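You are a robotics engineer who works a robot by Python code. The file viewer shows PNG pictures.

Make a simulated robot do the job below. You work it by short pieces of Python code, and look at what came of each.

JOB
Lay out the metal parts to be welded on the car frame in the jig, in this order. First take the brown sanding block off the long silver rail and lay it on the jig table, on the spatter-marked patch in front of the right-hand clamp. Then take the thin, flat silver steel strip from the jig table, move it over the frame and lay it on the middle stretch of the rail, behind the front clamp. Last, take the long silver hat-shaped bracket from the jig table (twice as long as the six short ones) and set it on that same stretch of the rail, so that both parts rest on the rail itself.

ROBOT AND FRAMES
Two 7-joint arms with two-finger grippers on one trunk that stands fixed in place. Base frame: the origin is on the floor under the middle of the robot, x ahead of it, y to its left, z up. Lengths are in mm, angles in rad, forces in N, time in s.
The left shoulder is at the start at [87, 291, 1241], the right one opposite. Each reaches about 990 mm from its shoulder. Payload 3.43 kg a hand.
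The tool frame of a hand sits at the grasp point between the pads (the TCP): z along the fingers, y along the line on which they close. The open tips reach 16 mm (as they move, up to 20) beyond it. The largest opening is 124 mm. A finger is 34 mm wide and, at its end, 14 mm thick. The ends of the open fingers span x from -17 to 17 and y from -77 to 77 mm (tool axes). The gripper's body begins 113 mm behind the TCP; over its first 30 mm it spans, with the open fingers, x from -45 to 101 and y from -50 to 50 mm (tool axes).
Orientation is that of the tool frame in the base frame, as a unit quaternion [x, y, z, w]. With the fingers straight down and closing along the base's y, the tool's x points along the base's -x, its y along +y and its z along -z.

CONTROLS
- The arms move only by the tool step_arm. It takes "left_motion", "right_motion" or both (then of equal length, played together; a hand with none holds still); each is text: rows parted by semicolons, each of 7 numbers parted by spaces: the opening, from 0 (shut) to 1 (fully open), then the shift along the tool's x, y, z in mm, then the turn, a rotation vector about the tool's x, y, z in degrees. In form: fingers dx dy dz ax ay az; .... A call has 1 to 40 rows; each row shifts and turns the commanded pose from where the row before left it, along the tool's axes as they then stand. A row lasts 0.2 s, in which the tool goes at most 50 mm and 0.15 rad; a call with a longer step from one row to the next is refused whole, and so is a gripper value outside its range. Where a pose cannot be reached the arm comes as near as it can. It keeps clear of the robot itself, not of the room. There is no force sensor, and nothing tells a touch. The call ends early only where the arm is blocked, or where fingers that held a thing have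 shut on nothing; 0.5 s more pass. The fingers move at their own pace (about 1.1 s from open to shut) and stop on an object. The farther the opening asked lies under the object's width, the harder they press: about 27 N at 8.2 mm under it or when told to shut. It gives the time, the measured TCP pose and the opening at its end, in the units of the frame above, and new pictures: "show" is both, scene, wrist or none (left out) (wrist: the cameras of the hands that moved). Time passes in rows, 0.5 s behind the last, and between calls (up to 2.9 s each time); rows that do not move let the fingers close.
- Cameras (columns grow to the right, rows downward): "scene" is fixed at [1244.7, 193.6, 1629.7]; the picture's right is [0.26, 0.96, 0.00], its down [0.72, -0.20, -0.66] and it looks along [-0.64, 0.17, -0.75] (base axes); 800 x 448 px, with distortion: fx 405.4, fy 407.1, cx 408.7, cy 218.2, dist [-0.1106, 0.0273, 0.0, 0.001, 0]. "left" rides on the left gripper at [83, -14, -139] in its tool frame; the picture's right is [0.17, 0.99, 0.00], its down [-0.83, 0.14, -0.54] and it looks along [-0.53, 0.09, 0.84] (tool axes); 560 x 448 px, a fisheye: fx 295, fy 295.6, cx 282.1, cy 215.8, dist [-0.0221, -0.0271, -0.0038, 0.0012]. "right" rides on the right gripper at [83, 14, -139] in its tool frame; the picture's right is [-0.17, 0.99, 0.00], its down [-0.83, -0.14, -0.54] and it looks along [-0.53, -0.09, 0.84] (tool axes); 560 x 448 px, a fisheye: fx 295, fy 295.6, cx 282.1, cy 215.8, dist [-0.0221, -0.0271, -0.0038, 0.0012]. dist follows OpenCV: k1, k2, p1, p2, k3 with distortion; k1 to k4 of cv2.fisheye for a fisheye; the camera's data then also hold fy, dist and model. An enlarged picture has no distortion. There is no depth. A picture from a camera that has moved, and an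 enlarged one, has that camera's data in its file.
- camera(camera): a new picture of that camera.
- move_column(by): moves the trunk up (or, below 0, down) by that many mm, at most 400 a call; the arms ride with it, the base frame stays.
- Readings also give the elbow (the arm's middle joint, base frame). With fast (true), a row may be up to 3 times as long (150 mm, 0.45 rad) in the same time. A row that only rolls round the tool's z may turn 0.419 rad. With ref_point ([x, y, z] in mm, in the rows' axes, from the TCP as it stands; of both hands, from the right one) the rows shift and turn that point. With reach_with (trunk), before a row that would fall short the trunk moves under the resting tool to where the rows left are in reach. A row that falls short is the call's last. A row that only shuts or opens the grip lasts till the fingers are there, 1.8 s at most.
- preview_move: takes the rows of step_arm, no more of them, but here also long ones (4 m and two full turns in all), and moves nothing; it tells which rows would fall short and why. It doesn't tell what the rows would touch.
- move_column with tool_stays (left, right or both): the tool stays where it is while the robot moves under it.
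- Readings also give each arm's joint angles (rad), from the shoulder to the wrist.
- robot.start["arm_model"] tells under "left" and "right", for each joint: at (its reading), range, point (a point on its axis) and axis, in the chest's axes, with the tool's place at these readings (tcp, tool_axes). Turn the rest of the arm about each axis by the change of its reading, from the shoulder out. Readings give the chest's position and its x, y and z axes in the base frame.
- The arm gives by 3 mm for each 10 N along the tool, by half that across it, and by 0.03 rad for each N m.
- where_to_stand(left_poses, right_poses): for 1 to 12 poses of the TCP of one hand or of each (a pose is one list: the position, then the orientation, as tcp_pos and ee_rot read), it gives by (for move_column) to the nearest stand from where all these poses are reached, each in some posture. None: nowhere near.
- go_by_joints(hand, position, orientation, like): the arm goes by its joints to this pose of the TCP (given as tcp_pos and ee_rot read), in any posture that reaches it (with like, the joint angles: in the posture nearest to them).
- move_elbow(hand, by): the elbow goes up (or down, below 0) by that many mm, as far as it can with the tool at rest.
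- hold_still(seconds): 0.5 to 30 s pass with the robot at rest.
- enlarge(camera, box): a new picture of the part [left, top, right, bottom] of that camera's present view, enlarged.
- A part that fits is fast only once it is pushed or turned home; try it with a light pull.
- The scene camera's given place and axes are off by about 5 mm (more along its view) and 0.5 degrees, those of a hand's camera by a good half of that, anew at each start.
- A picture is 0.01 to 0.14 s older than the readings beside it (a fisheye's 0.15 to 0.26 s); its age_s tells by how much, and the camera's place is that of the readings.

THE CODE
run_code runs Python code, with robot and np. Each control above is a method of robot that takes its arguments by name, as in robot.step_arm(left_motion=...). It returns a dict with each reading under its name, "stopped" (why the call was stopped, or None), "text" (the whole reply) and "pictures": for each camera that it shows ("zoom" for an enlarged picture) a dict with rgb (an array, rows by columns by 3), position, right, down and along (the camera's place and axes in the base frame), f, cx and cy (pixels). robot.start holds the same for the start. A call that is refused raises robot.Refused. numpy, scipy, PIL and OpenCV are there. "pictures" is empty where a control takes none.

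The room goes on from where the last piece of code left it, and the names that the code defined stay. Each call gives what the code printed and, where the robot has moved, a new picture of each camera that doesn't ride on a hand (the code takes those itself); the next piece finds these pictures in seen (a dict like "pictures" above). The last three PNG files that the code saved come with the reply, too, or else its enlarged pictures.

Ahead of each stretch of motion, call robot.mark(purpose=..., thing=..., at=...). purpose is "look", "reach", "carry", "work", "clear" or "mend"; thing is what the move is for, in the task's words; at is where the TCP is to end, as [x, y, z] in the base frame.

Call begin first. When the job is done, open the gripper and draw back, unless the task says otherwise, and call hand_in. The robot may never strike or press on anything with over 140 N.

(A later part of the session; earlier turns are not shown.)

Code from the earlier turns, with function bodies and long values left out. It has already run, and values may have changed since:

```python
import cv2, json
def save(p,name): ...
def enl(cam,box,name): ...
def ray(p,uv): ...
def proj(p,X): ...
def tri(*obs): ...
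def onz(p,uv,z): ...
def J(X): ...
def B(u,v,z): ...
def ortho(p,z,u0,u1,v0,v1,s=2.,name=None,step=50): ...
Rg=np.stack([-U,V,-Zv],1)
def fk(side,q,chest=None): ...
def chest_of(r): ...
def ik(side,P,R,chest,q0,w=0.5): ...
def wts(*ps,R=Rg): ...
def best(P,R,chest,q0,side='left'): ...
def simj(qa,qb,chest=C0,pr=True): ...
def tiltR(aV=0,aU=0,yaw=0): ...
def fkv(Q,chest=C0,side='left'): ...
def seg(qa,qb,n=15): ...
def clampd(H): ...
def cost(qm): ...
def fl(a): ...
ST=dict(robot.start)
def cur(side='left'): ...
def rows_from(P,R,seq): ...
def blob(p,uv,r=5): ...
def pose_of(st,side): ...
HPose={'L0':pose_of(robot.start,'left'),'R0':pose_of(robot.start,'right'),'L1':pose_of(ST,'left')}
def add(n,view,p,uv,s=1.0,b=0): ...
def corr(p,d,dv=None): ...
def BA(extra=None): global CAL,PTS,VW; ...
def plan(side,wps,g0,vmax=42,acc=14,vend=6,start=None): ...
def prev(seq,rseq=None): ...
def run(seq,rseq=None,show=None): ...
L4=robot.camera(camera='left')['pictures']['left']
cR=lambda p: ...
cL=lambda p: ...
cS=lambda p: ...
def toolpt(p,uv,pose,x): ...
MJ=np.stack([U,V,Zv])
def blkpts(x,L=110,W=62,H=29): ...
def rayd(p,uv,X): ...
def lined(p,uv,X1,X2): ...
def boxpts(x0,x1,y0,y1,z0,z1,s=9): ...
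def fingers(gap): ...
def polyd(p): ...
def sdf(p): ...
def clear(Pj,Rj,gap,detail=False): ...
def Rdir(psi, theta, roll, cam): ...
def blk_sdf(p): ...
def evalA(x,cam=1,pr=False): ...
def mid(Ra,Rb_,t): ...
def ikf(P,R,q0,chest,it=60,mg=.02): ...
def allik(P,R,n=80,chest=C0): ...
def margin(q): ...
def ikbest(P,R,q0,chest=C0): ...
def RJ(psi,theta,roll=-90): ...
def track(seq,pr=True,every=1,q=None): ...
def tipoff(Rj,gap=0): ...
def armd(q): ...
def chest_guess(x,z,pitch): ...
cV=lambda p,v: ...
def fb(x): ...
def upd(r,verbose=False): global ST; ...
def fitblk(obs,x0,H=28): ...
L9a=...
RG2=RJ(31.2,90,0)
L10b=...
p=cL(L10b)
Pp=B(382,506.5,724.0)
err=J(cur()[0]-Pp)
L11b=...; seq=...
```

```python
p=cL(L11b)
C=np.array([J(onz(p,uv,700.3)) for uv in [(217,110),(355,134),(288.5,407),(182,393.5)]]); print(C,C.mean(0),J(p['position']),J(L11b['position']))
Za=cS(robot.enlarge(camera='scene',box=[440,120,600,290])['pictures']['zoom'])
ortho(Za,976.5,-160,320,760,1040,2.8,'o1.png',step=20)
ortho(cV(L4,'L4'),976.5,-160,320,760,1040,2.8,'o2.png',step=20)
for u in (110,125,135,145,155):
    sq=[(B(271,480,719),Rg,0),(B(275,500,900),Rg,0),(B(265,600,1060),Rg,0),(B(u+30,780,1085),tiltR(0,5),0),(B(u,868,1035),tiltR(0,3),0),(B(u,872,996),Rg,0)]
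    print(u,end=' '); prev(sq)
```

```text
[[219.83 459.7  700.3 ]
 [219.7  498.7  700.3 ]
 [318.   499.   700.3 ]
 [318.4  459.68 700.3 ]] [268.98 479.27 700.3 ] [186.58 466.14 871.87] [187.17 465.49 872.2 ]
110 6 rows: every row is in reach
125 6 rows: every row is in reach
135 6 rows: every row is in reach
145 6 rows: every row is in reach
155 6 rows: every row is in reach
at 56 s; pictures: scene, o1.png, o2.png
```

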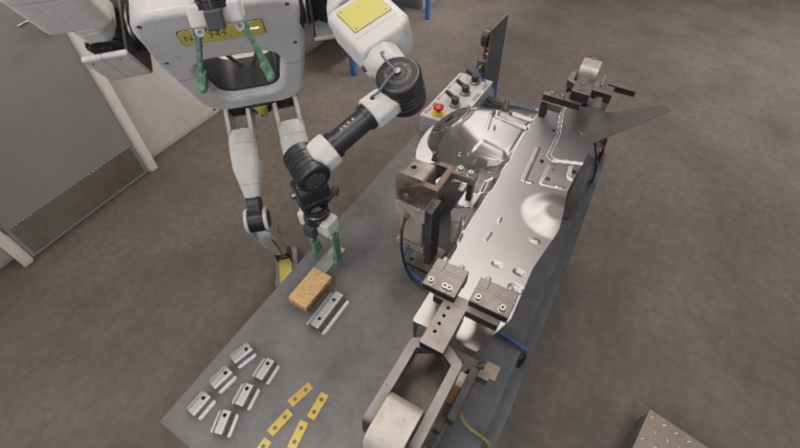

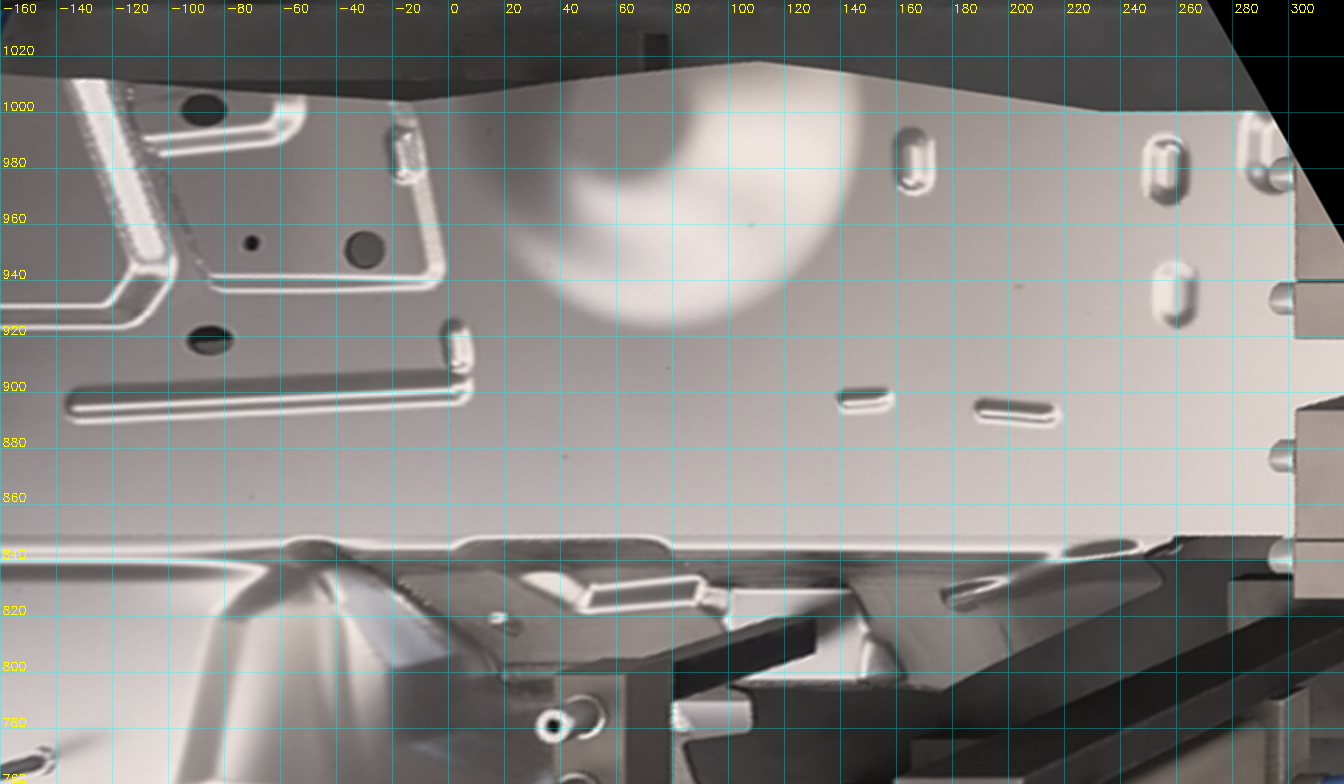

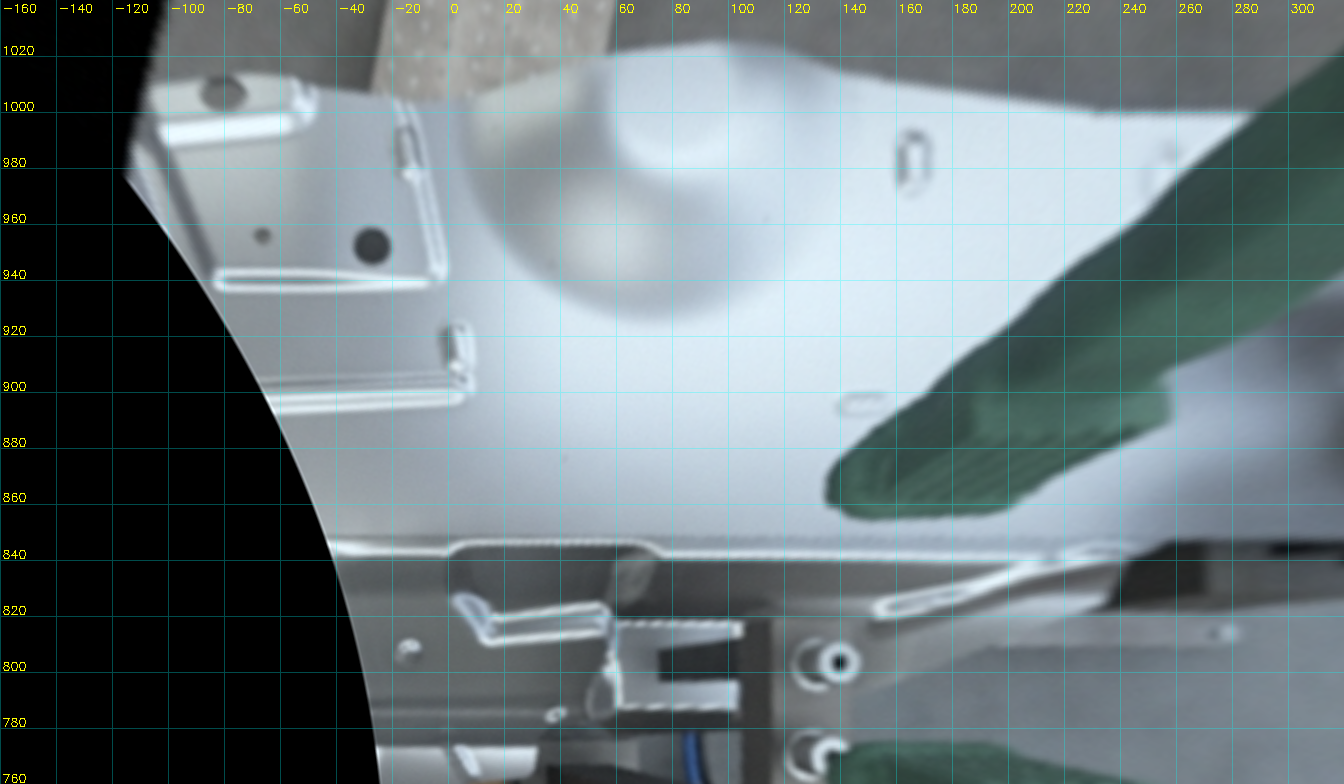

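```python
gs=48/124
Ps=B(270.5,481.2,719)
seq=plan('left',[(Ps,Rg,gs)],54/124,vmax=8,acc=6,vend=2)
r=run(seq)
L12=enl('left',[190,130,370,270],'z1.png')
S12=enl('scene',[300,235,355,285],'z2.png')
```

```text
t 57.4 jig [271.81 479.84 721.1 ] gap 47.9 q [ 1.87  0.35 -1.85  1.57 -1.21 -0.23  2.  ] chest [68.7, -0.3, 1251.8] []
stopped None err(jig) [ 1.31 -1.36  2.1 ] rot err deg [-0.24 -0.27  0.03]
z1.png (560, 560, 3) {'position': [460.7, 197.3, 858.7], 'right': [0.5835, 0.8121, 0.0019], 'down': [0.6817, -0.4911, 0.5424], 'along': [0.4414, -0.3152, -0.8401], 'f': 858.6, 'cx': 286.8, 'cy': 330.6, 'age_s': 0.232}
z2.png (448, 800, 3) {'position': [1244.7, 193.6, 1629.7], 'right': [0.2643, 0.9645, 0.0], 'down': [0.723, -0.1981, -0.6618], 'along': [-0.6383, 0.1749, -0.7497], 'f': 3595.7, 'cx': 1126.4, 'cy': -148.6, 'age_s': 0.019}
at 57 s; pictures: scene, z1.png, z2.png
```

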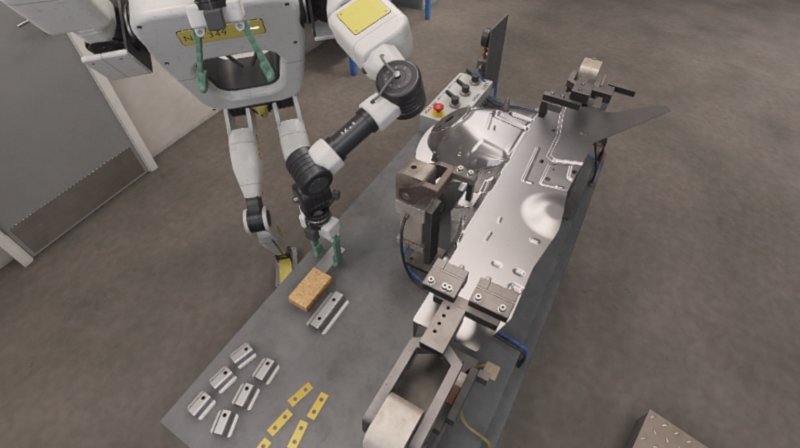

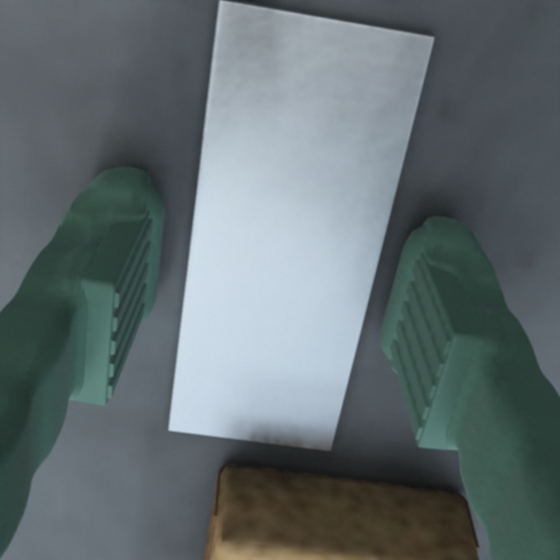

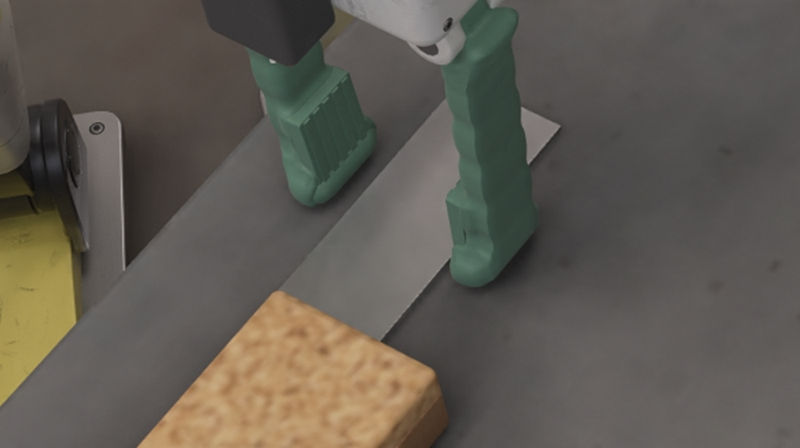

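```python
Ps2=Ps+np.array([0,0,1.0])
gh=30/124
r=run([(Ps2,Rg,44/124),(Ps2,Rg,40/124),(Ps2,Rg,36/124),(Ps2,Rg,gh)])
L12=enl('left',[190,130,370,270],'z1.png')
S12=enl('scene',[300,235,355,285],'z2.png')
```

```text
t 58.8 jig [269.48 479.91 718.7 ] gap 29.2 q [ 1.87  0.35 -1.84  1.57 -1.21 -0.23  2.  ] chest [68.8, -0.4, 1251.8] []
stopped None err(jig) [-1.02 -1.29 -1.3 ] rot err deg [-0.09 -0.21 -0.08]
z1.png (560, 560, 3) {'position': [461.6, 198.0, 858.7], 'right': [0.5816, 0.8135, -0.002], 'down': [0.6835, -0.4873, 0.5435], 'along': [0.4412, -0.3174, -0.8394], 'f': 858.6, 'cx': 286.8, 'cy': 330.6, 'age_s': 0.229}
z2.png (448, 800, 3) {'position': [1244.7, 193.6, 1629.7], 'right': [0.2643, 0.9645, 0.0], 'down': [0.723, -0.1981, -0.6618], 'along': [-0.6383, 0.1749, -0.7497], 'f': 3595.7, 'cx': 1126.4, 'cy': -148.6, 'age_s': 0.015}
at 59 s; pictures: scene, z1.png, z2.png
```

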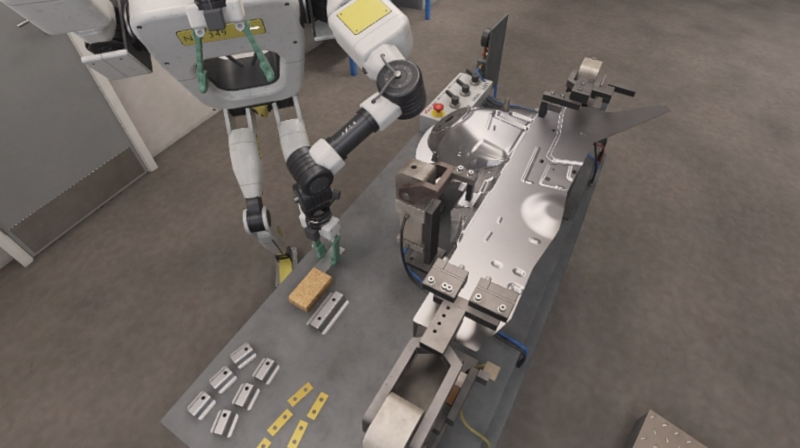

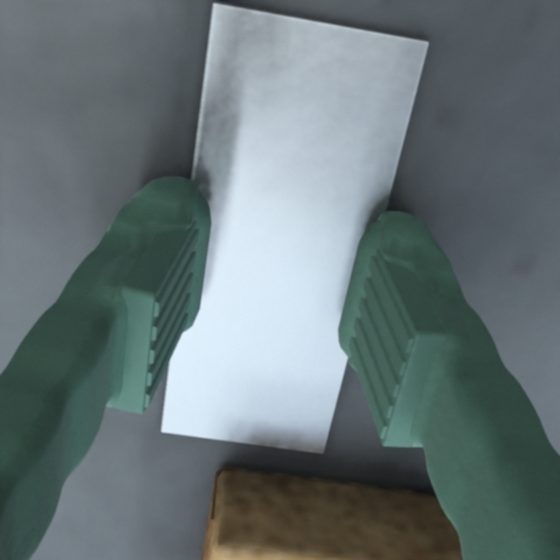

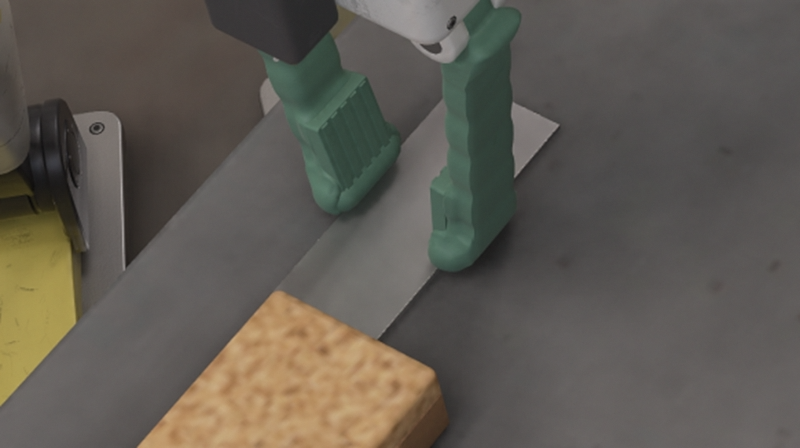

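```python
def corner(p,uv,w=5):
    g=cv2.cvtColor(np.ascontiguousarray(p['rgb']),cv2.COLOR_RGB2GRAY); c_=np.array([[uv]],np.float32)
    cv2.cornerSubPix(g,c_,(w,w),(-1,-1),(3,50,.001)); return tuple(map(float,c_[0,0]))
nm4=['strip far-left','strip far right','strip near right','strip near left']
for n,uv in zip(nm4,[(217,110),(355,134),(288.5,407),(182,393.5)]): add(n,'L11',L11b,corner(L11b,uv))
for n,uv in zip(nm4,[(213,3),(429,42),(324,452),(161,432)]): add(n,'L12',L12,uv if uv[1]<10 else corner(L12,uv))
add('strip near left','L10',L10b,corner(L10b,(133,48))); add('strip near right','L10',L10b,corner(L10b,(269,72))); add('hole far','L10',L10b,(478,320))
add('strip far-left','L9',L9a,corner(L9a,(289,542))); add('strip far right','L9',L9a,corner(L9a,(348,494)))
BA()
print(HPose['L11'][0][2],L11b['position'][2]-139,cur()[0][2],L12['position'][2]-139)
```

```text
rms 0.5093481918266374 max 2.460503532033829 {'S': array([-0.68, -3.02,  0.3 ,  1.31, -5.46,  5.37]), 'L': array([ 1.13, -0.84, -0.94,  2.98, -0.37, -1.81]), 'R': array([-1.25,  0.42, -3.54, -1.19, -3.83,  6.79])} [ 14.13  38.11 102.03] {'L0': array([-0.09, -0.16,  0.1 ,  1.63, -0.35,  0.16]), 'L1': array([ 0.46,  0.32, -0.1 , -3.69,  2.48, -1.57]), 'L10': array([ 0.43, -0.61, -0.1 ,  1.48,  0.9 ,  0.48]), 'L11': array([-0.19,  0.56,  0.19, -1.32, -0.8 ,  0.49]), 'L12': array([ 0.29, -0.1 , -0.09,  0.17,  1.05, -0.41]), 'L4': array([-0.03, -0.13, -0.11,  1.05, -0.35,  0.16]), 'L5': array([-0.4 , -0.13, -0.13,  0.69, -2.8 , -0.18]), 'L9': array([ 0.03,  0.17, -0.01, -0.68,  0.15,  0.06]), 'R0': array([-0.02,  0.01, -0.02, -0.05, -0.22,  0.24]), 'R4': array([-0.01,  0.04,  0.03, -0.13, -0.3 ,  0.79]), 'S': array([0., 0., 0., 0., 0., 0.])}
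strip far-left [220.49 459.72 697.72] [0.5  0.48 1.6 ]
strip far right [220.56 499.54 697.77] [0.5  0.45 1.58]
strip near right [320.42 498.84 698.56] [0.58 0.49 1.58]
strip near left [320.45 459.31 698.3 ] [0.56 0.52 1.56]
hole far [379.79 579.   718.54] [0.68 0.52 1.62]
hole near [441.43 578.93 718.57] [0.74 0.63 1.68]
spot [428.09 523.52 697.49] [0.73 0.64 1.69]
spot2 [330.43 526.1  697.63] [0.77 0.66 1.87]
spot3 [355.3  512.92 696.98] [0.78 0.67 1.88]
sd [111.64 960.15 979.92] [0.63 0.55 1.5 ]
sf [203.83 937.79 976.25] [0.61 0.62 1.53]
sb [ 41.25 877.09 976.15] [0.58 0.46 1.5 ]
se [ 16.12 993.77 978.04] [0.69 0.53 1.52]
hole [ -79.8  1001.61  982.19] [0.84 0.66 1.64]
ct [ 133.55  677.15 1019.97] [0.56 0.57 1.48]
lb0 [-279.37  872.79 1060.11] [1.5  1.48 2.08]
lb1 [-279.18  900.8  1060.28] [1.53 1.53 2.08]
lb2 [-323.08  938.46 1082.96] [1.51 1.64 2.05]
lb3 [-290.83  938.73 1084.35] [1.51 1.57 2.03]
s1bolt [  9.52 621.39 719.24] [1.04 1.19 2.84]
pbolt [-24.51 624.14 786.09] [0.99 1.44 2.7 ]
cbolt [100.89 690.31 718.41] [1.19 0.82 2.21]
flc [  5.09 649.58 858.28] [0.77 0.71 1.48]
cylc [102.89 642.02 764.41] [1.21 0.87 2.2 ]
s2bolt [ 62.15 780.74 719.21] [2.26 1.92 3.29]
s3bolt [ 24.73 836.95 717.93] [2.24 2.42 3.28]
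733.4 733.2 718.7 719.7
at 59 s; pictures: none, as the robot has not moved
```

```python
Ps=B(271,481,715.5)
r=run([(Ps2,Rg,gs),(B(270.8,481.1,717.5),Rg,gs),(Ps,Rg,gs)])
L12=enl('left',[190,130,370,270],'z1.png')
S12=enl('scene',[300,235,355,285],'z2.png')
```

```text
t 60.0 jig [270.4  479.14 720.7 ] gap 47.5 q [ 1.87  0.35 -1.84  1.56 -1.21 -0.22  1.99] chest [68.3, 0.0, 1252.0] []
stopped None err(jig) [-0.6  -1.86  5.2 ] rot err deg [ 0.42 -0.18  0.18]
z1.png (560, 560, 3) {'position': [461.7, 198.8, 859.1], 'right': [0.5814, 0.8136, -0.0074], 'down': [0.6863, -0.4855, 0.5415], 'along': [0.437, -0.3199, -0.8406], 'f': 858.6, 'cx': 286.8, 'cy': 330.6, 'age_s': 0.226}
z2.png (448, 800, 3) {'position': [1244.7, 193.6, 1629.7], 'right': [0.2643, 0.9645, 0.0], 'down': [0.723, -0.1981, -0.6618], 'along': [-0.6383, 0.1749, -0.7497], 'f': 3595.7, 'cx': 1126.4, 'cy': -148.6, 'age_s': 0.046}
at 60 s; pictures: scene, z1.png, z2.png
```

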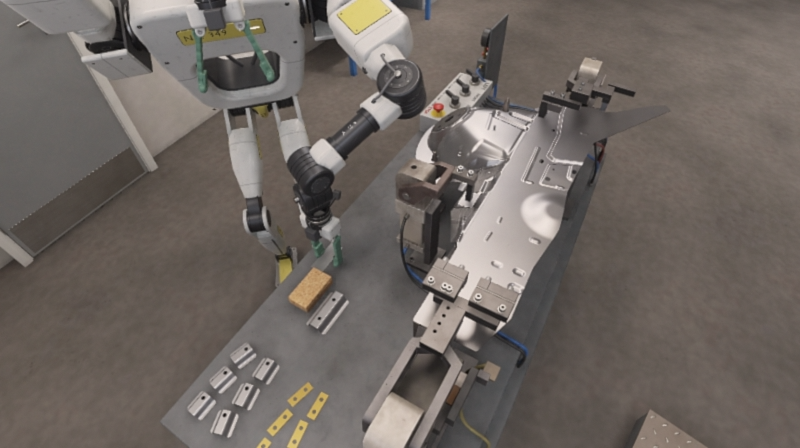

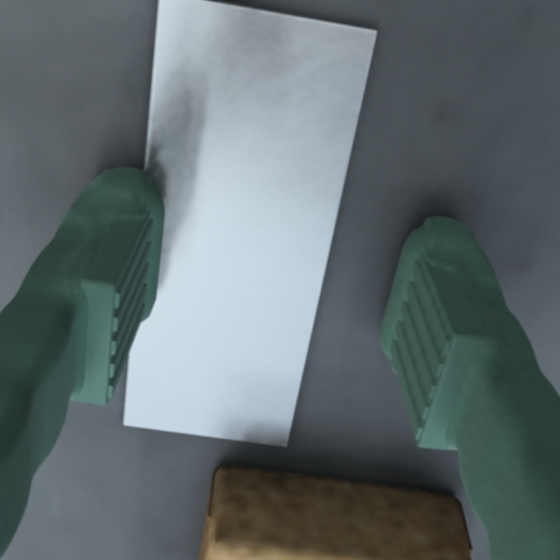

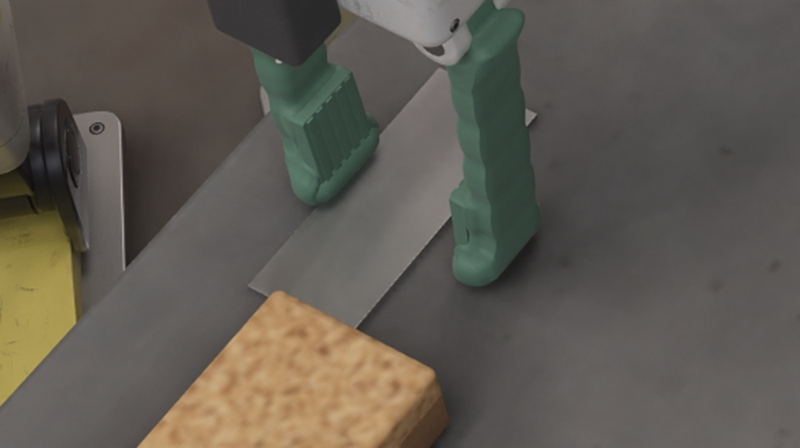

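```python
L13=robot.camera(camera='left')['pictures']['left']; HPose['L13']=cur()
L13a=enl('left',[130,20,370,300],'z1.png')
ortho(cL(L13a),697.5,120,360,370,540,4,'o1.png',step=20)
R13=enl('right',[270,0,420,150],'z2.png')
```

```text
z1.png (560, 560, 3) {'position': [461.7, 198.8, 859.1], 'right': [0.5814, 0.8136, -0.0074], 'down': [0.6863, -0.4855, 0.5415], 'along': [0.437, -0.3199, -0.8406], 'f': 444.4, 'cx': 357.5, 'cy': 414.1, 'age_s': 0.226}
z2.png (560, 560, 3) {'position': [314.3, 59.6, 1348.1], 'right': [0.1641, 0.9863, 0.0169], 'down': [0.7671, -0.1384, 0.6264], 'along': [0.6201, -0.0899, -0.7794], 'f': 670.3, 'cx': 69.2, 'cy': 711.7, 'age_s': 0.189}
at 60 s; pictures: z1.png, o1.png, z2.png
```

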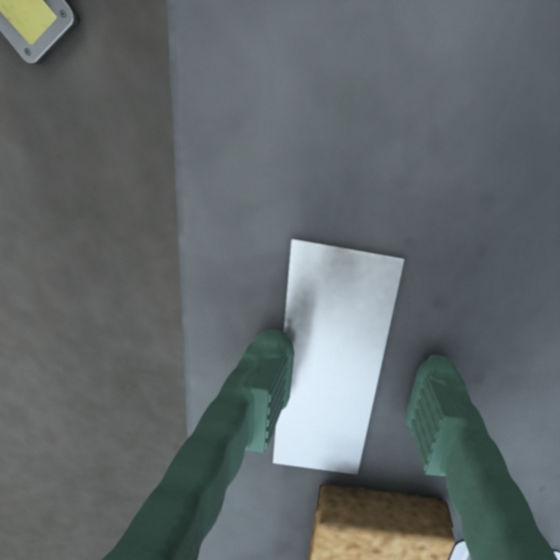

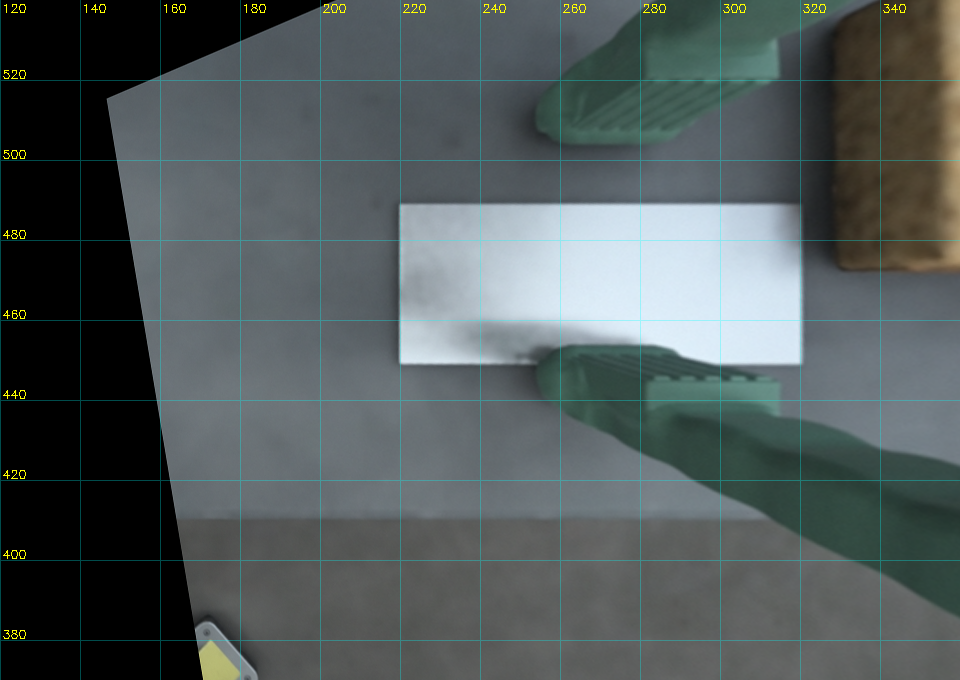

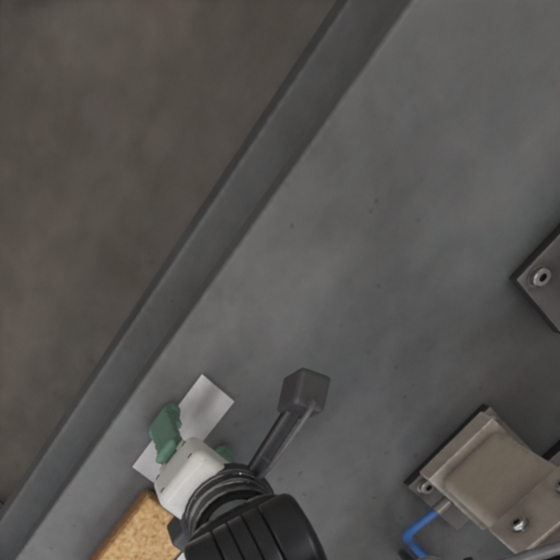

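```python
gp=20/124
Rq=tiltR(yaw=-90)
print(MJ@Rq)
robot.mark(purpose='mend',thing='thin flat silver steel strip',at=fl(B(150,442,719)))
seq=[(B(271,481,724.5),Rg,gs),(B(262,477,727),Rg,34/124),(B(251,471.5,726),Rg,gp),(B(249,470.7,722),Rg,gp),(B(249,470.7,719),Rg,gp),(B(249,470.7,717.3),Rg,gp)]
seq2=plan('left',[(B(222,470,717.3),tiltR(yaw=-18),gp),(B(170,460,717.3),tiltR(yaw=-68),gp),(B(150,443,717.3),Rq,gp)],gp,vmax=36,acc=12,vend=8,start=seq[-1][:2])
track(seq+seq2,every=4)
if prev(seq+seq2+[(B(150,390,712),Rq,gp)]):
    r=run(seq)
    L12=enl('left',[190,130,370,300],'z1.png')
```

```text
[[-0.  1.  0.]
 [ 1.  0.  0.]
 [ 0.  0. -1.]]
[271. 481. 724.] [ 1.88  0.34 -1.84  1.56 -1.22 -0.22  1.99] 0.0 el [ 446.  392. 1147.] w5 [ 278.  497. 1048.] armclr 57 ('table', 'f-1', 6.0)
[249. 471. 719.] [ 1.86  0.38 -1.85  1.64 -1.22 -0.26  2.03] 0.0 el [ 440.  406. 1142.] w5 [ 258.  489. 1042.] armclr 53 ('table', 'f-1', 0.5)
[232. 471. 717.] [ 1.87  0.41 -1.88  1.7  -1.19 -0.27  1.87] 0.0 el [ 437.  418. 1146.] w5 [ 242.  489. 1040.] armclr 51 ('table', 'f-1', -1.2)
[202. 469. 717.] [ 1.9   0.46 -1.95  1.8  -1.15 -0.29  1.49] 0.0 el [ 433.  437. 1157.] w5 [ 214.  488. 1039.] armclr 52 ('table', 'f-1', -1.2)
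[178. 465. 717.] [ 1.93  0.5  -2.01  1.88 -1.11 -0.3   1.11] 0.0 el [ 430.  449. 1166.] w5 [ 191.  485. 1039.] armclr 56 ('table', 'f-1', -1.2)
[158. 450. 717.] [ 1.96  0.5  -2.07  1.96 -1.07 -0.34  0.76] 0.0 el [ 429.  452. 1172.] w5 [ 173.  472. 1038.] armclr 63 ('table', 'f-1', -1.2)
[150. 443. 717.] [ 1.96  0.5  -2.09  1.99 -1.07 -0.35  0.65] 0.0 el [ 430.  451. 1174.] w5 [ 167.  465. 1038.] armclr 67 ('table', 'f-1', -1.2)
25 rows: every row is in reach
t 61.4 jig [247.91 468.53 719.7 ] gap 19.7 q [ 1.85  0.39 -1.84  1.66 -1.22 -0.27  2.04] chest [68.4, -0.2, 1252.0] []
stopped None err(jig) [-1.09 -2.17  2.4 ] rot err deg [ 0.04 -0.51  0.03]
z1.png (560, 560, 3) {'position': [437.6, 206.7, 856.6], 'right': [0.5829, 0.8126, -0.0038], 'down': [0.6824, -0.4869, 0.5452], 'along': [0.4412, -0.3204, -0.8383], 'f': 858.6, 'cx': 286.8, 'cy': 282.4, 'age_s': 0.222}
at 61 s; pictures: scene, z1.png
```

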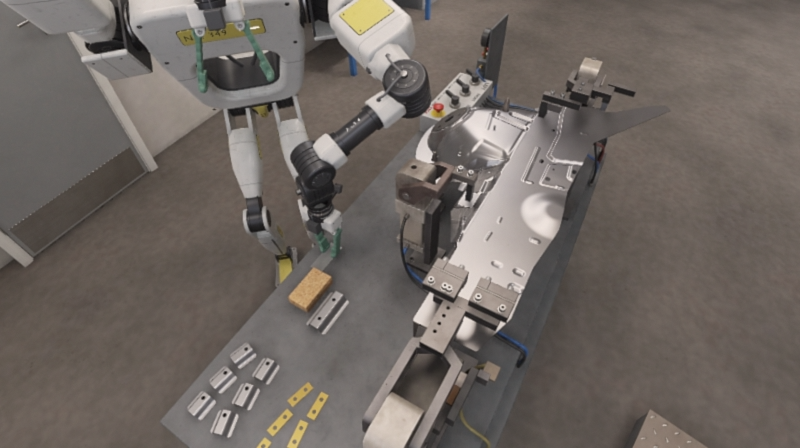

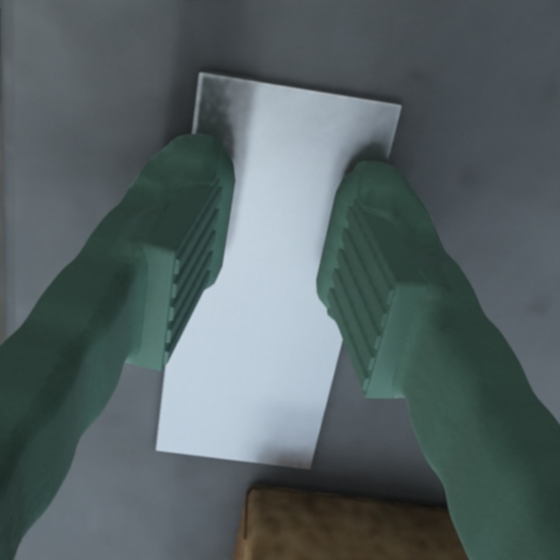

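```python
zp=716.2
seq2=[(B(249,470.7,zp),Rg,gp)]
seq2+=plan('left',[(B(222,470,zp),tiltR(yaw=-18),gp),(B(170,461,zp),tiltR(yaw=-68),gp),(B(150,444,zp),Rq,gp)],gp,vmax=40,acc=12,vend=8,start=seq2[-1][:2])
r=run(seq2)
L14=enl('left',[160,110,400,320],'z1.png'); HPose['L14']=cur()
ortho(cL(L14),698,70,230,340,500,5,'o1.png',step=10);
S14=enl('scene',[300,195,390,275],'z2.png')
```

```text
t 65.4 jig [150.33 441.94 719.2 ] gap 19.2 q [ 1.97  0.5  -2.1   2.   -1.06 -0.36  0.66] chest [68.4, -0.8, 1251.7] []
stopped None err(jig) [ 0.33 -2.06  3.  ] rot err deg [-0.19  0.17 -0.18]
z1.png (560, 560, 3) {'position': [468.7, 276.0, 860.4], 'right': [0.8163, -0.5776, 0.0035], 'down': [-0.4885, -0.687, 0.5379], 'along': [-0.3083, -0.4409, -0.843], 'f': 612.5, 'cx': 285.3, 'cy': 281.9, 'age_s': 0.245}
z2.png (448, 800, 3) {'position': [1244.7, 193.6, 1629.7], 'right': [0.2643, 0.9645, 0.0], 'down': [0.723, -0.1981, -0.6618], 'along': [-0.6383, 0.1749, -0.7497], 'f': 2254.6, 'cx': 757.3, 'cy': 129.7, 'age_s': 0.032}
at 65 s; pictures: scene, z1.png, o1.png, z2.png
```

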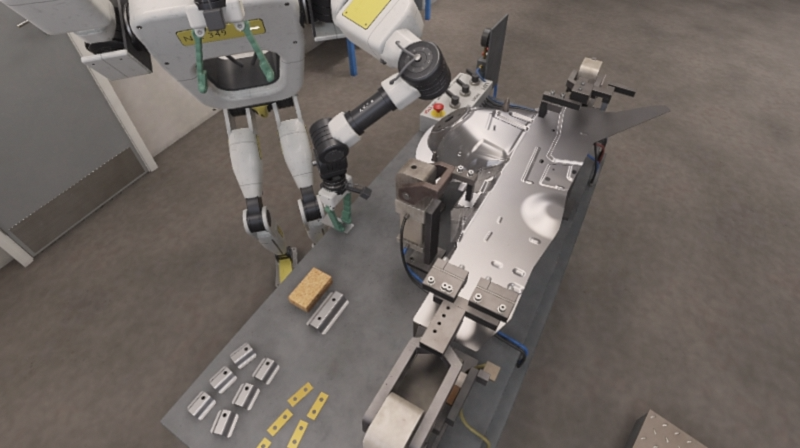

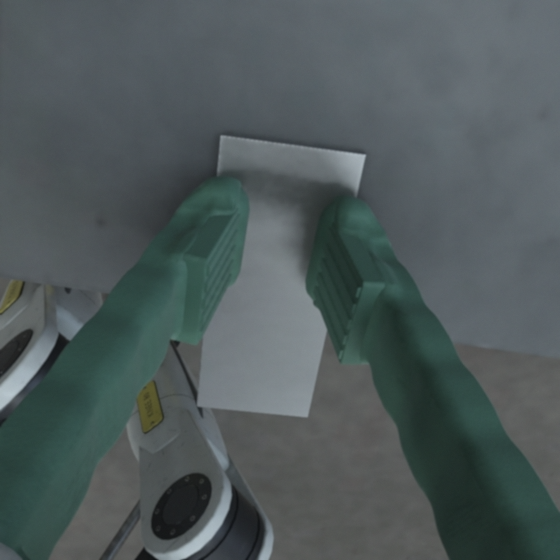

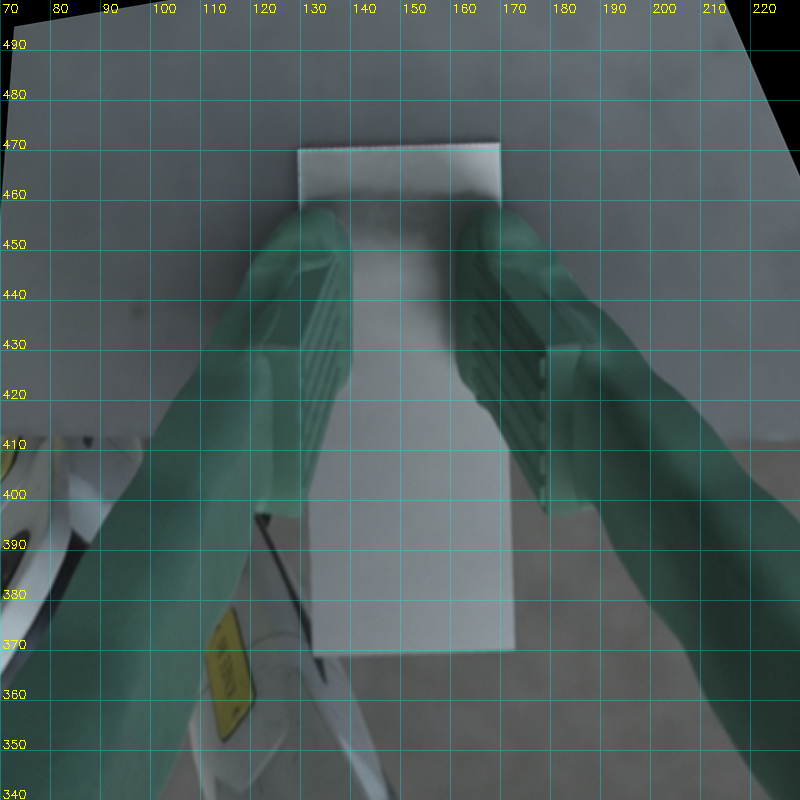

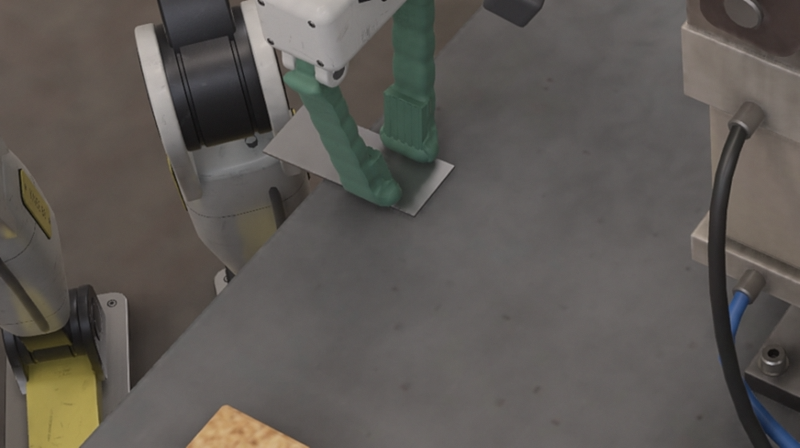

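```python
Rq2=tiltR(yaw=-88.4); g54=54/124
Pq=B(151.7,393.8,714.5)
robot.mark(purpose='reach',thing='thin flat silver steel strip',at=fl(Pq))
seq=[(B(150,444,721),Rq,gp),(B(150,444,726),Rq,gp),(B(150.3,437,729),Rq,30/124),(B(150.8,420,730),mid(Rq,Rq2,.5),45/124),(B(151.4,402,729),Rq2,g54),(B(151.7,394.5,726),Rq2,g54),(B(151.7,393.8,721),Rq2,g54),(B(151.7,393.8,717),Rq2,52/124),(Pq,Rq2,49/124)]
if prev(seq):
    r=run(seq)
    L14=enl('left',[160,40,400,290],'z1.png')
    S14=enl('scene',[290,195,380,275],'z2.png')
```

```text
9 rows: every row is in reach
t 67.5 jig [151.53 391.81 713.5 ] gap 49.2 q [ 1.93  0.4  -2.09  2.05 -1.1  -0.42  0.84] chest [68.7, -0.3, 1252.0] []
stopped None err(jig) [-0.17 -1.99 -1.  ] rot err deg [-0.15  0.06 -0.07]
z1.png (560, 560, 3) {'position': [431.8, 240.3, 852.1], 'right': [0.8305, -0.557, 0.0023], 'down': [-0.4703, -0.6989, 0.539], 'along': [-0.2987, -0.4487, -0.8423], 'f': 546.7, 'cx': 285.6, 'cy': 409.4, 'age_s': 0.24}
z2.png (448, 800, 3) {'position': [1244.7, 193.6, 1629.7], 'right': [0.2643, 0.9645, 0.0], 'down': [0.723, -0.1981, -0.6618], 'along': [-0.6383, 0.1749, -0.7497], 'f': 2251.9, 'cx': 813.5, 'cy': 129.6, 'age_s': 0.027}
at 68 s; pictures: scene, z1.png, z2.png
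```

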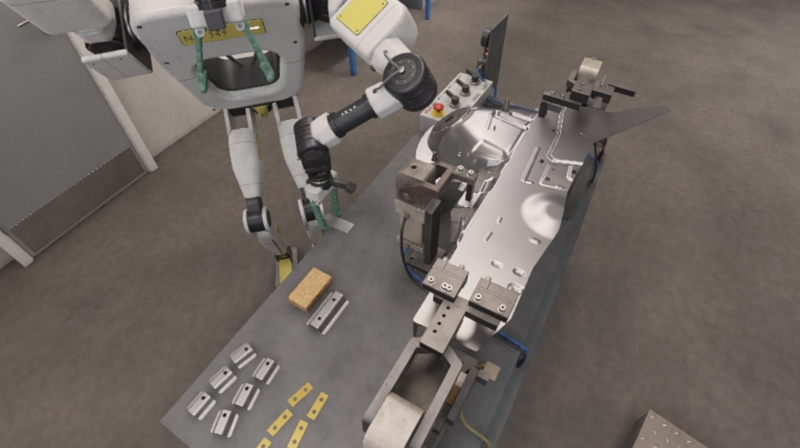

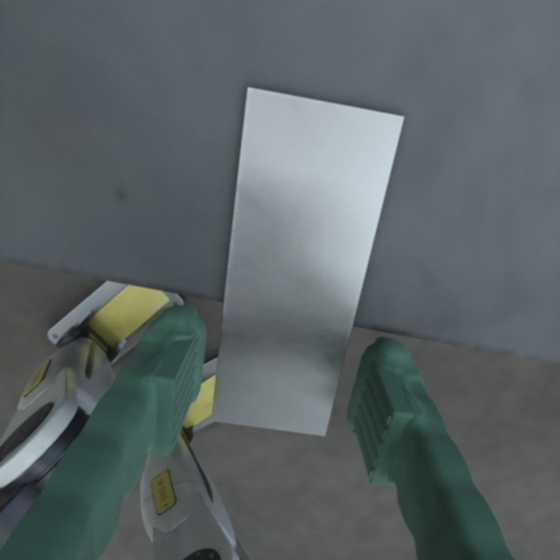

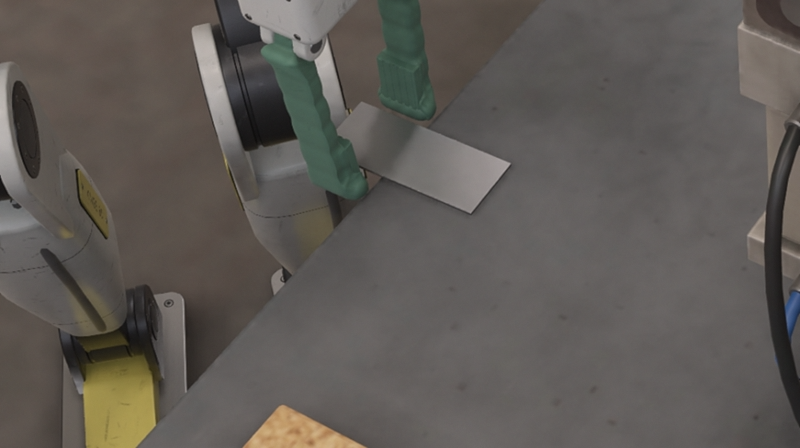

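```python
Pq=B(151.7,393.8,713.3); gh=26/124
r=run([(Pq,Rq2,45/124),(Pq,Rq2,41/124),(Pq,Rq2,37/124),(Pq,Rq2,gh)])
GS=cur()
L15=enl('left',[160,40,400,290],'z1.png')
if ST['left_finger_gap']>35:
    robot.mark(purpose='carry',thing='thin flat silver steel strip',at=fl(B(70,874,998)))
    r=run([(Pq+B(0,0,4),Rq2,gh),(Pq+B(0,0,11),Rq2,gh),(Pq+B(0,6,20),Rq2,gh),(Pq+B(2,22,27),Rq2,gh),(Pq+B(5,40,32),Rq2,gh),(Pq+B(7,50,35),Rq2,gh)])
    L16=enl('left',[160,40,400,290],'z2.png')
    S14=enl('scene',[300,185,390,265],'z3.png')
```

```text
t 68.8 jig [151.11 391.95 711.6 ] gap 40.0 q [ 1.92  0.4  -2.09  2.04 -1.1  -0.42  0.83] chest [68.6, -0.4, 1252.0] []
stopped None err(jig) [-0.59 -1.85 -1.7 ] rot err deg [-0.15  0.06 -0.07]
z1.png (560, 560, 3) {'position': [431.5, 239.9, 851.6], 'right': [0.8296, -0.5582, 0.0026], 'down': [-0.4713, -0.698, 0.5391], 'along': [-0.2992, -0.4485, -0.8422], 'f': 546.7, 'cx': 285.6, 'cy': 409.4, 'age_s': 0.237}
t 70.4 jig [159.24 441.66 747.3 ] gap 40.0 q [ 2.01  0.5  -2.05  2.04 -1.12 -0.31  0.73] chest [68.6, -0.4, 1252.0] []
stopped None err(jig) [ 0.54 -2.14 -1.  ] rot err deg [-0.15  0.06 -0.07]
z2.png (560, 560, 3) {'position': [472.3, 270.8, 886.6], 'right': [0.8303, -0.5572, 0.0036], 'down': [-0.47, -0.6969, 0.5417], 'along': [-0.2994, -0.4515, -0.8405], 'f': 546.7, 'cx': 285.6, 'cy': 409.4, 'age_s': 0.233}
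z3.png (448, 800, 3) {'position': [1244.7, 193.6, 1629.7], 'right': [0.2643, 0.9645, 0.0], 'down': [0.723, -0.1981, -0.6618], 'along': [-0.6383, 0.1749, -0.7497], 'f': 2257.1, 'cx': 757.8, 'cy': 185.8, 'age_s': 0.019}
at 70 s; pictures: scene, z1.png, z2.png, z3.png
```

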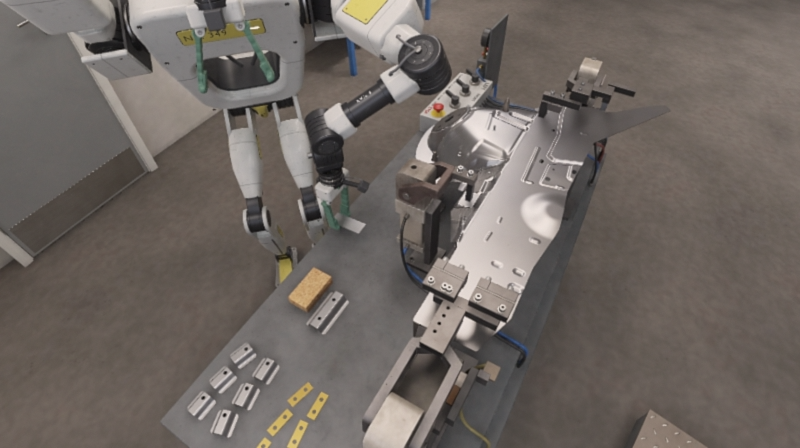

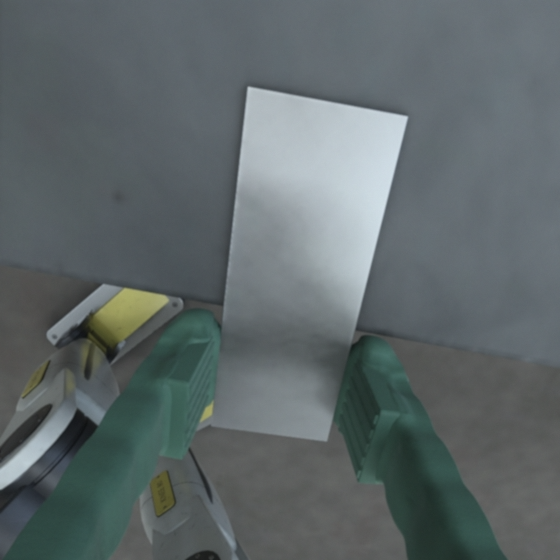

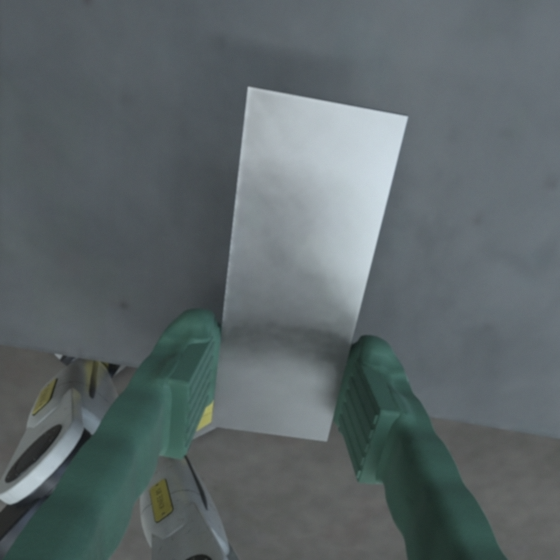

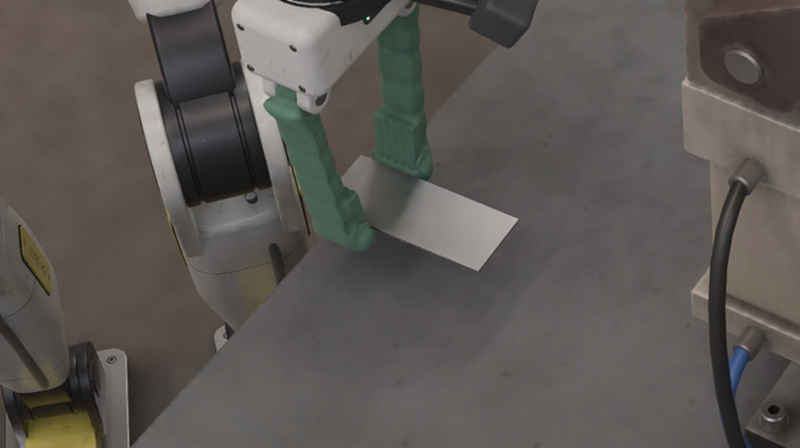

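```python
RS=tiltR(-7.5,0)
wp=[(B(185,495,860),tiltR(yaw=-55),gh),(B(220,570,1010),tiltR(yaw=-18),gh),(B(225,680,1082),Rg,gh),(B(175,800,1085),tiltR(-4,3),gh),(B(105,862,1062),tiltR(-7,2),gh),(B(69,875,1018),RS,gh)]
seq=plan('left',wp,gh,vmax=32,acc=8,vend=5)
track(seq,every=2); prev(seq+[(B(69,875,1000),RS,gh)])
SP=boxpts(-22,79,-20,20,11,14,s=8)
print([round(sdf(J(P)+SP@(MJ@R).T).min()) for P,R,g in seq])
```

```text
[159. 445. 752.] [ 2.02  0.51 -2.05  2.04 -1.13 -0.3   0.74] 0.0 el [ 433.  452. 1195.] w5 [ 175.  463. 1073.] armclr 85 ('table', 'f-1', 33.0)
[164. 454. 771.] [ 2.06  0.52 -2.02  2.05 -1.16 -0.26  0.85] 0.0 el [ 432.  457. 1208.] w5 [ 177.  469. 1093.] armclr 94 ('table', 'f-1', 52.2)
[172. 469. 805.] [ 2.12  0.55 -1.98  2.06 -1.21 -0.18  1.03] 0.0 el [ 430.  466. 1231.] w5 [ 181.  480. 1129.] armclr 113 ('cbolts', 'cam', 64.1)
[181. 487. 842.] [ 2.18  0.57 -1.93  2.05 -1.26 -0.09  1.19] 0.0 el [ 425.  474. 1255.] w5 [ 185.  492. 1167.] armclr 136 ('cyl', 'cam', 60.7)
[190. 505. 882.] [ 2.25  0.59 -1.89  2.03 -1.31 -0.    1.35] 0.0 el [ 420.  480. 1279.] w5 [ 190.  505. 1207.] armclr 163 ('cyl', 'cam', 53.3)
[200. 523. 925.] [ 2.32  0.6  -1.84  1.99 -1.36  0.1   1.49] 0.0 el [ 414.  484. 1303.] w5 [ 195.  516. 1250.] armclr 194 ('cyl', 'cam', 56.0)
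[210. 544. 970.] [ 2.39  0.61 -1.81  1.92 -1.42  0.19  1.61] 0.0 el [ 409.  484. 1327.] w5 [ 202.  531. 1294.] armclr 228 ('cyl', 'f+1', 71.8)
[ 221.  573. 1014.] [ 2.5   0.59 -1.85  1.81 -1.44  0.3   1.68] 0.0 el [ 401.  478. 1362.] w5 [ 212.  552. 1336.] armclr 262 ('carm', 'f+1', 58.5)
[ 228.  618. 1055.] [ 2.61  0.56 -1.96  1.64 -1.44  0.41  1.69] 0.0 el [ 392.  469. 1394.] w5 [ 220.  587. 1373.] armclr 293 ('carm', 'f+1', 40.6)
[ 226.  673. 1081.] [ 2.67  0.52 -2.08  1.43 -1.44  0.5   1.6 ] 0.0 el [ 388.  458. 1413.] w5 [ 225.  635. 1397.] armclr 313 ('carm', 'f-1', 53.3)
[ 211.  733. 1084.] [ 2.67  0.53 -2.16  1.27 -1.42  0.52  1.43] 0.0 el [ 388.  462. 1409.] w5 [ 210.  688. 1398.] armclr 306 ('carm', 'f-1', 48.2)
[ 185.  789. 1085.] [ 2.67  0.58 -2.22  1.16 -1.39  0.52  1.29] 0.0 el [ 381.  480. 1404.] w5 [ 176.  735. 1398.] armclr 303 ('carm', 'f-1', 44.6)
[ 141.  832. 1079.] [ 2.67  0.65 -2.27  1.09 -1.36  0.53  1.16] 0.0 el [ 368.  505. 1395.] w5 [ 128.  779. 1391.] armclr 292 ('cbar', 'f-1', 29.8)
[ 100.  865. 1058.] [ 2.64  0.71 -2.32  1.01 -1.32  0.58  1.04] 0.0 el [ 361.  525. 1378.] w5 [  83.  818. 1369.] armclr 270 ('cbar', 'f-1', 17.2)
[  77.  874. 1031.] [ 2.61  0.76 -2.34  1.   -1.29  0.58  1.  ] 0.0 el [ 356.  538. 1363.] w5 [  60.  833. 1343.] armclr 244 ('cbar', 'f-1', 19.7)
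[  69.  875. 1018.] [ 2.59  0.78 -2.34  1.   -1.27  0.58  0.99] 0.0 el [ 354.  544. 1356.] w5 [  52.  838. 1331.] armclr 233 ('cbar', 'f-1', 18.9)
32 rows: every row is in reach
[39, 46, 58, 75, 91, 83, 76, 69, 55, 47, 43, 47, 43, 35, 25, 11, 19, 35, 45, 46, 44, 36, 31, 29, 23, 19, 25, 30, 30, 22, 18]
at 70 s; pictures: scene
```

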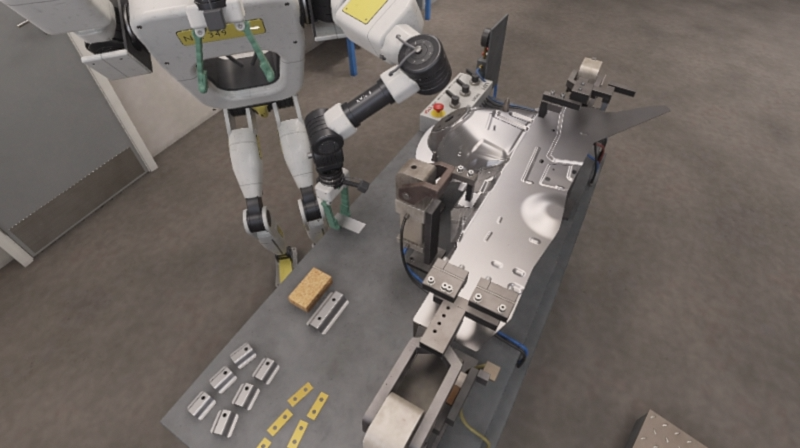

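```python
wp=[(B(190,490,860),tiltR(yaw=-52),gh),(B(232,548,1015),tiltR(yaw=-12),gh),(B(238,660,1085),tiltR(0,2),gh),(B(180,805,1088),tiltR(-4,4),gh),(B(110,868,1066),tiltR(-7,2),gh),(B(69,875,1018),RS,gh)]
seq=plan('left',wp,gh,vmax=32,acc=8,vend=5)
cs=[round(sdf(J(P)+SP@(MJ@R).T).min()) for P,R,g in seq]; ch=[round(clear(J(P),MJ@R,40)) for P,R,g in seq]; print(cs,ch)
if prev(seq+[(B(69,875,1000),RS,gh)]) and min(cs)>15 and min(ch)>15:
    r=run(seq)
    L17=enl('left',[160,40,400,290],'z1.png')
    S17=enl('scene',[455,140,575,260],'z2.png')
    ortho(cL(L17),976.2,-60,160,810,960,5,'o1.png',step=10);
```

```text
[39, 45, 56, 71, 87, 88, 83, 78, 69, 62, 59, 59, 65, 66, 63, 55, 40, 30, 39, 48, 49, 48, 47, 40, 34, 31, 25, 26, 32, 34, 30, 22, 18] [33, 39, 50, 65, 66, 69, 68, 66, 65, 65, 67, 75, 87, 86, 82, 78, 68, 58, 60, 64, 61, 56, 52, 48, 47, 52, 32, 15, 18, 18, 16, 15, 14]
34 rows: every row is in reach
at 70 s; pictures: scene
```

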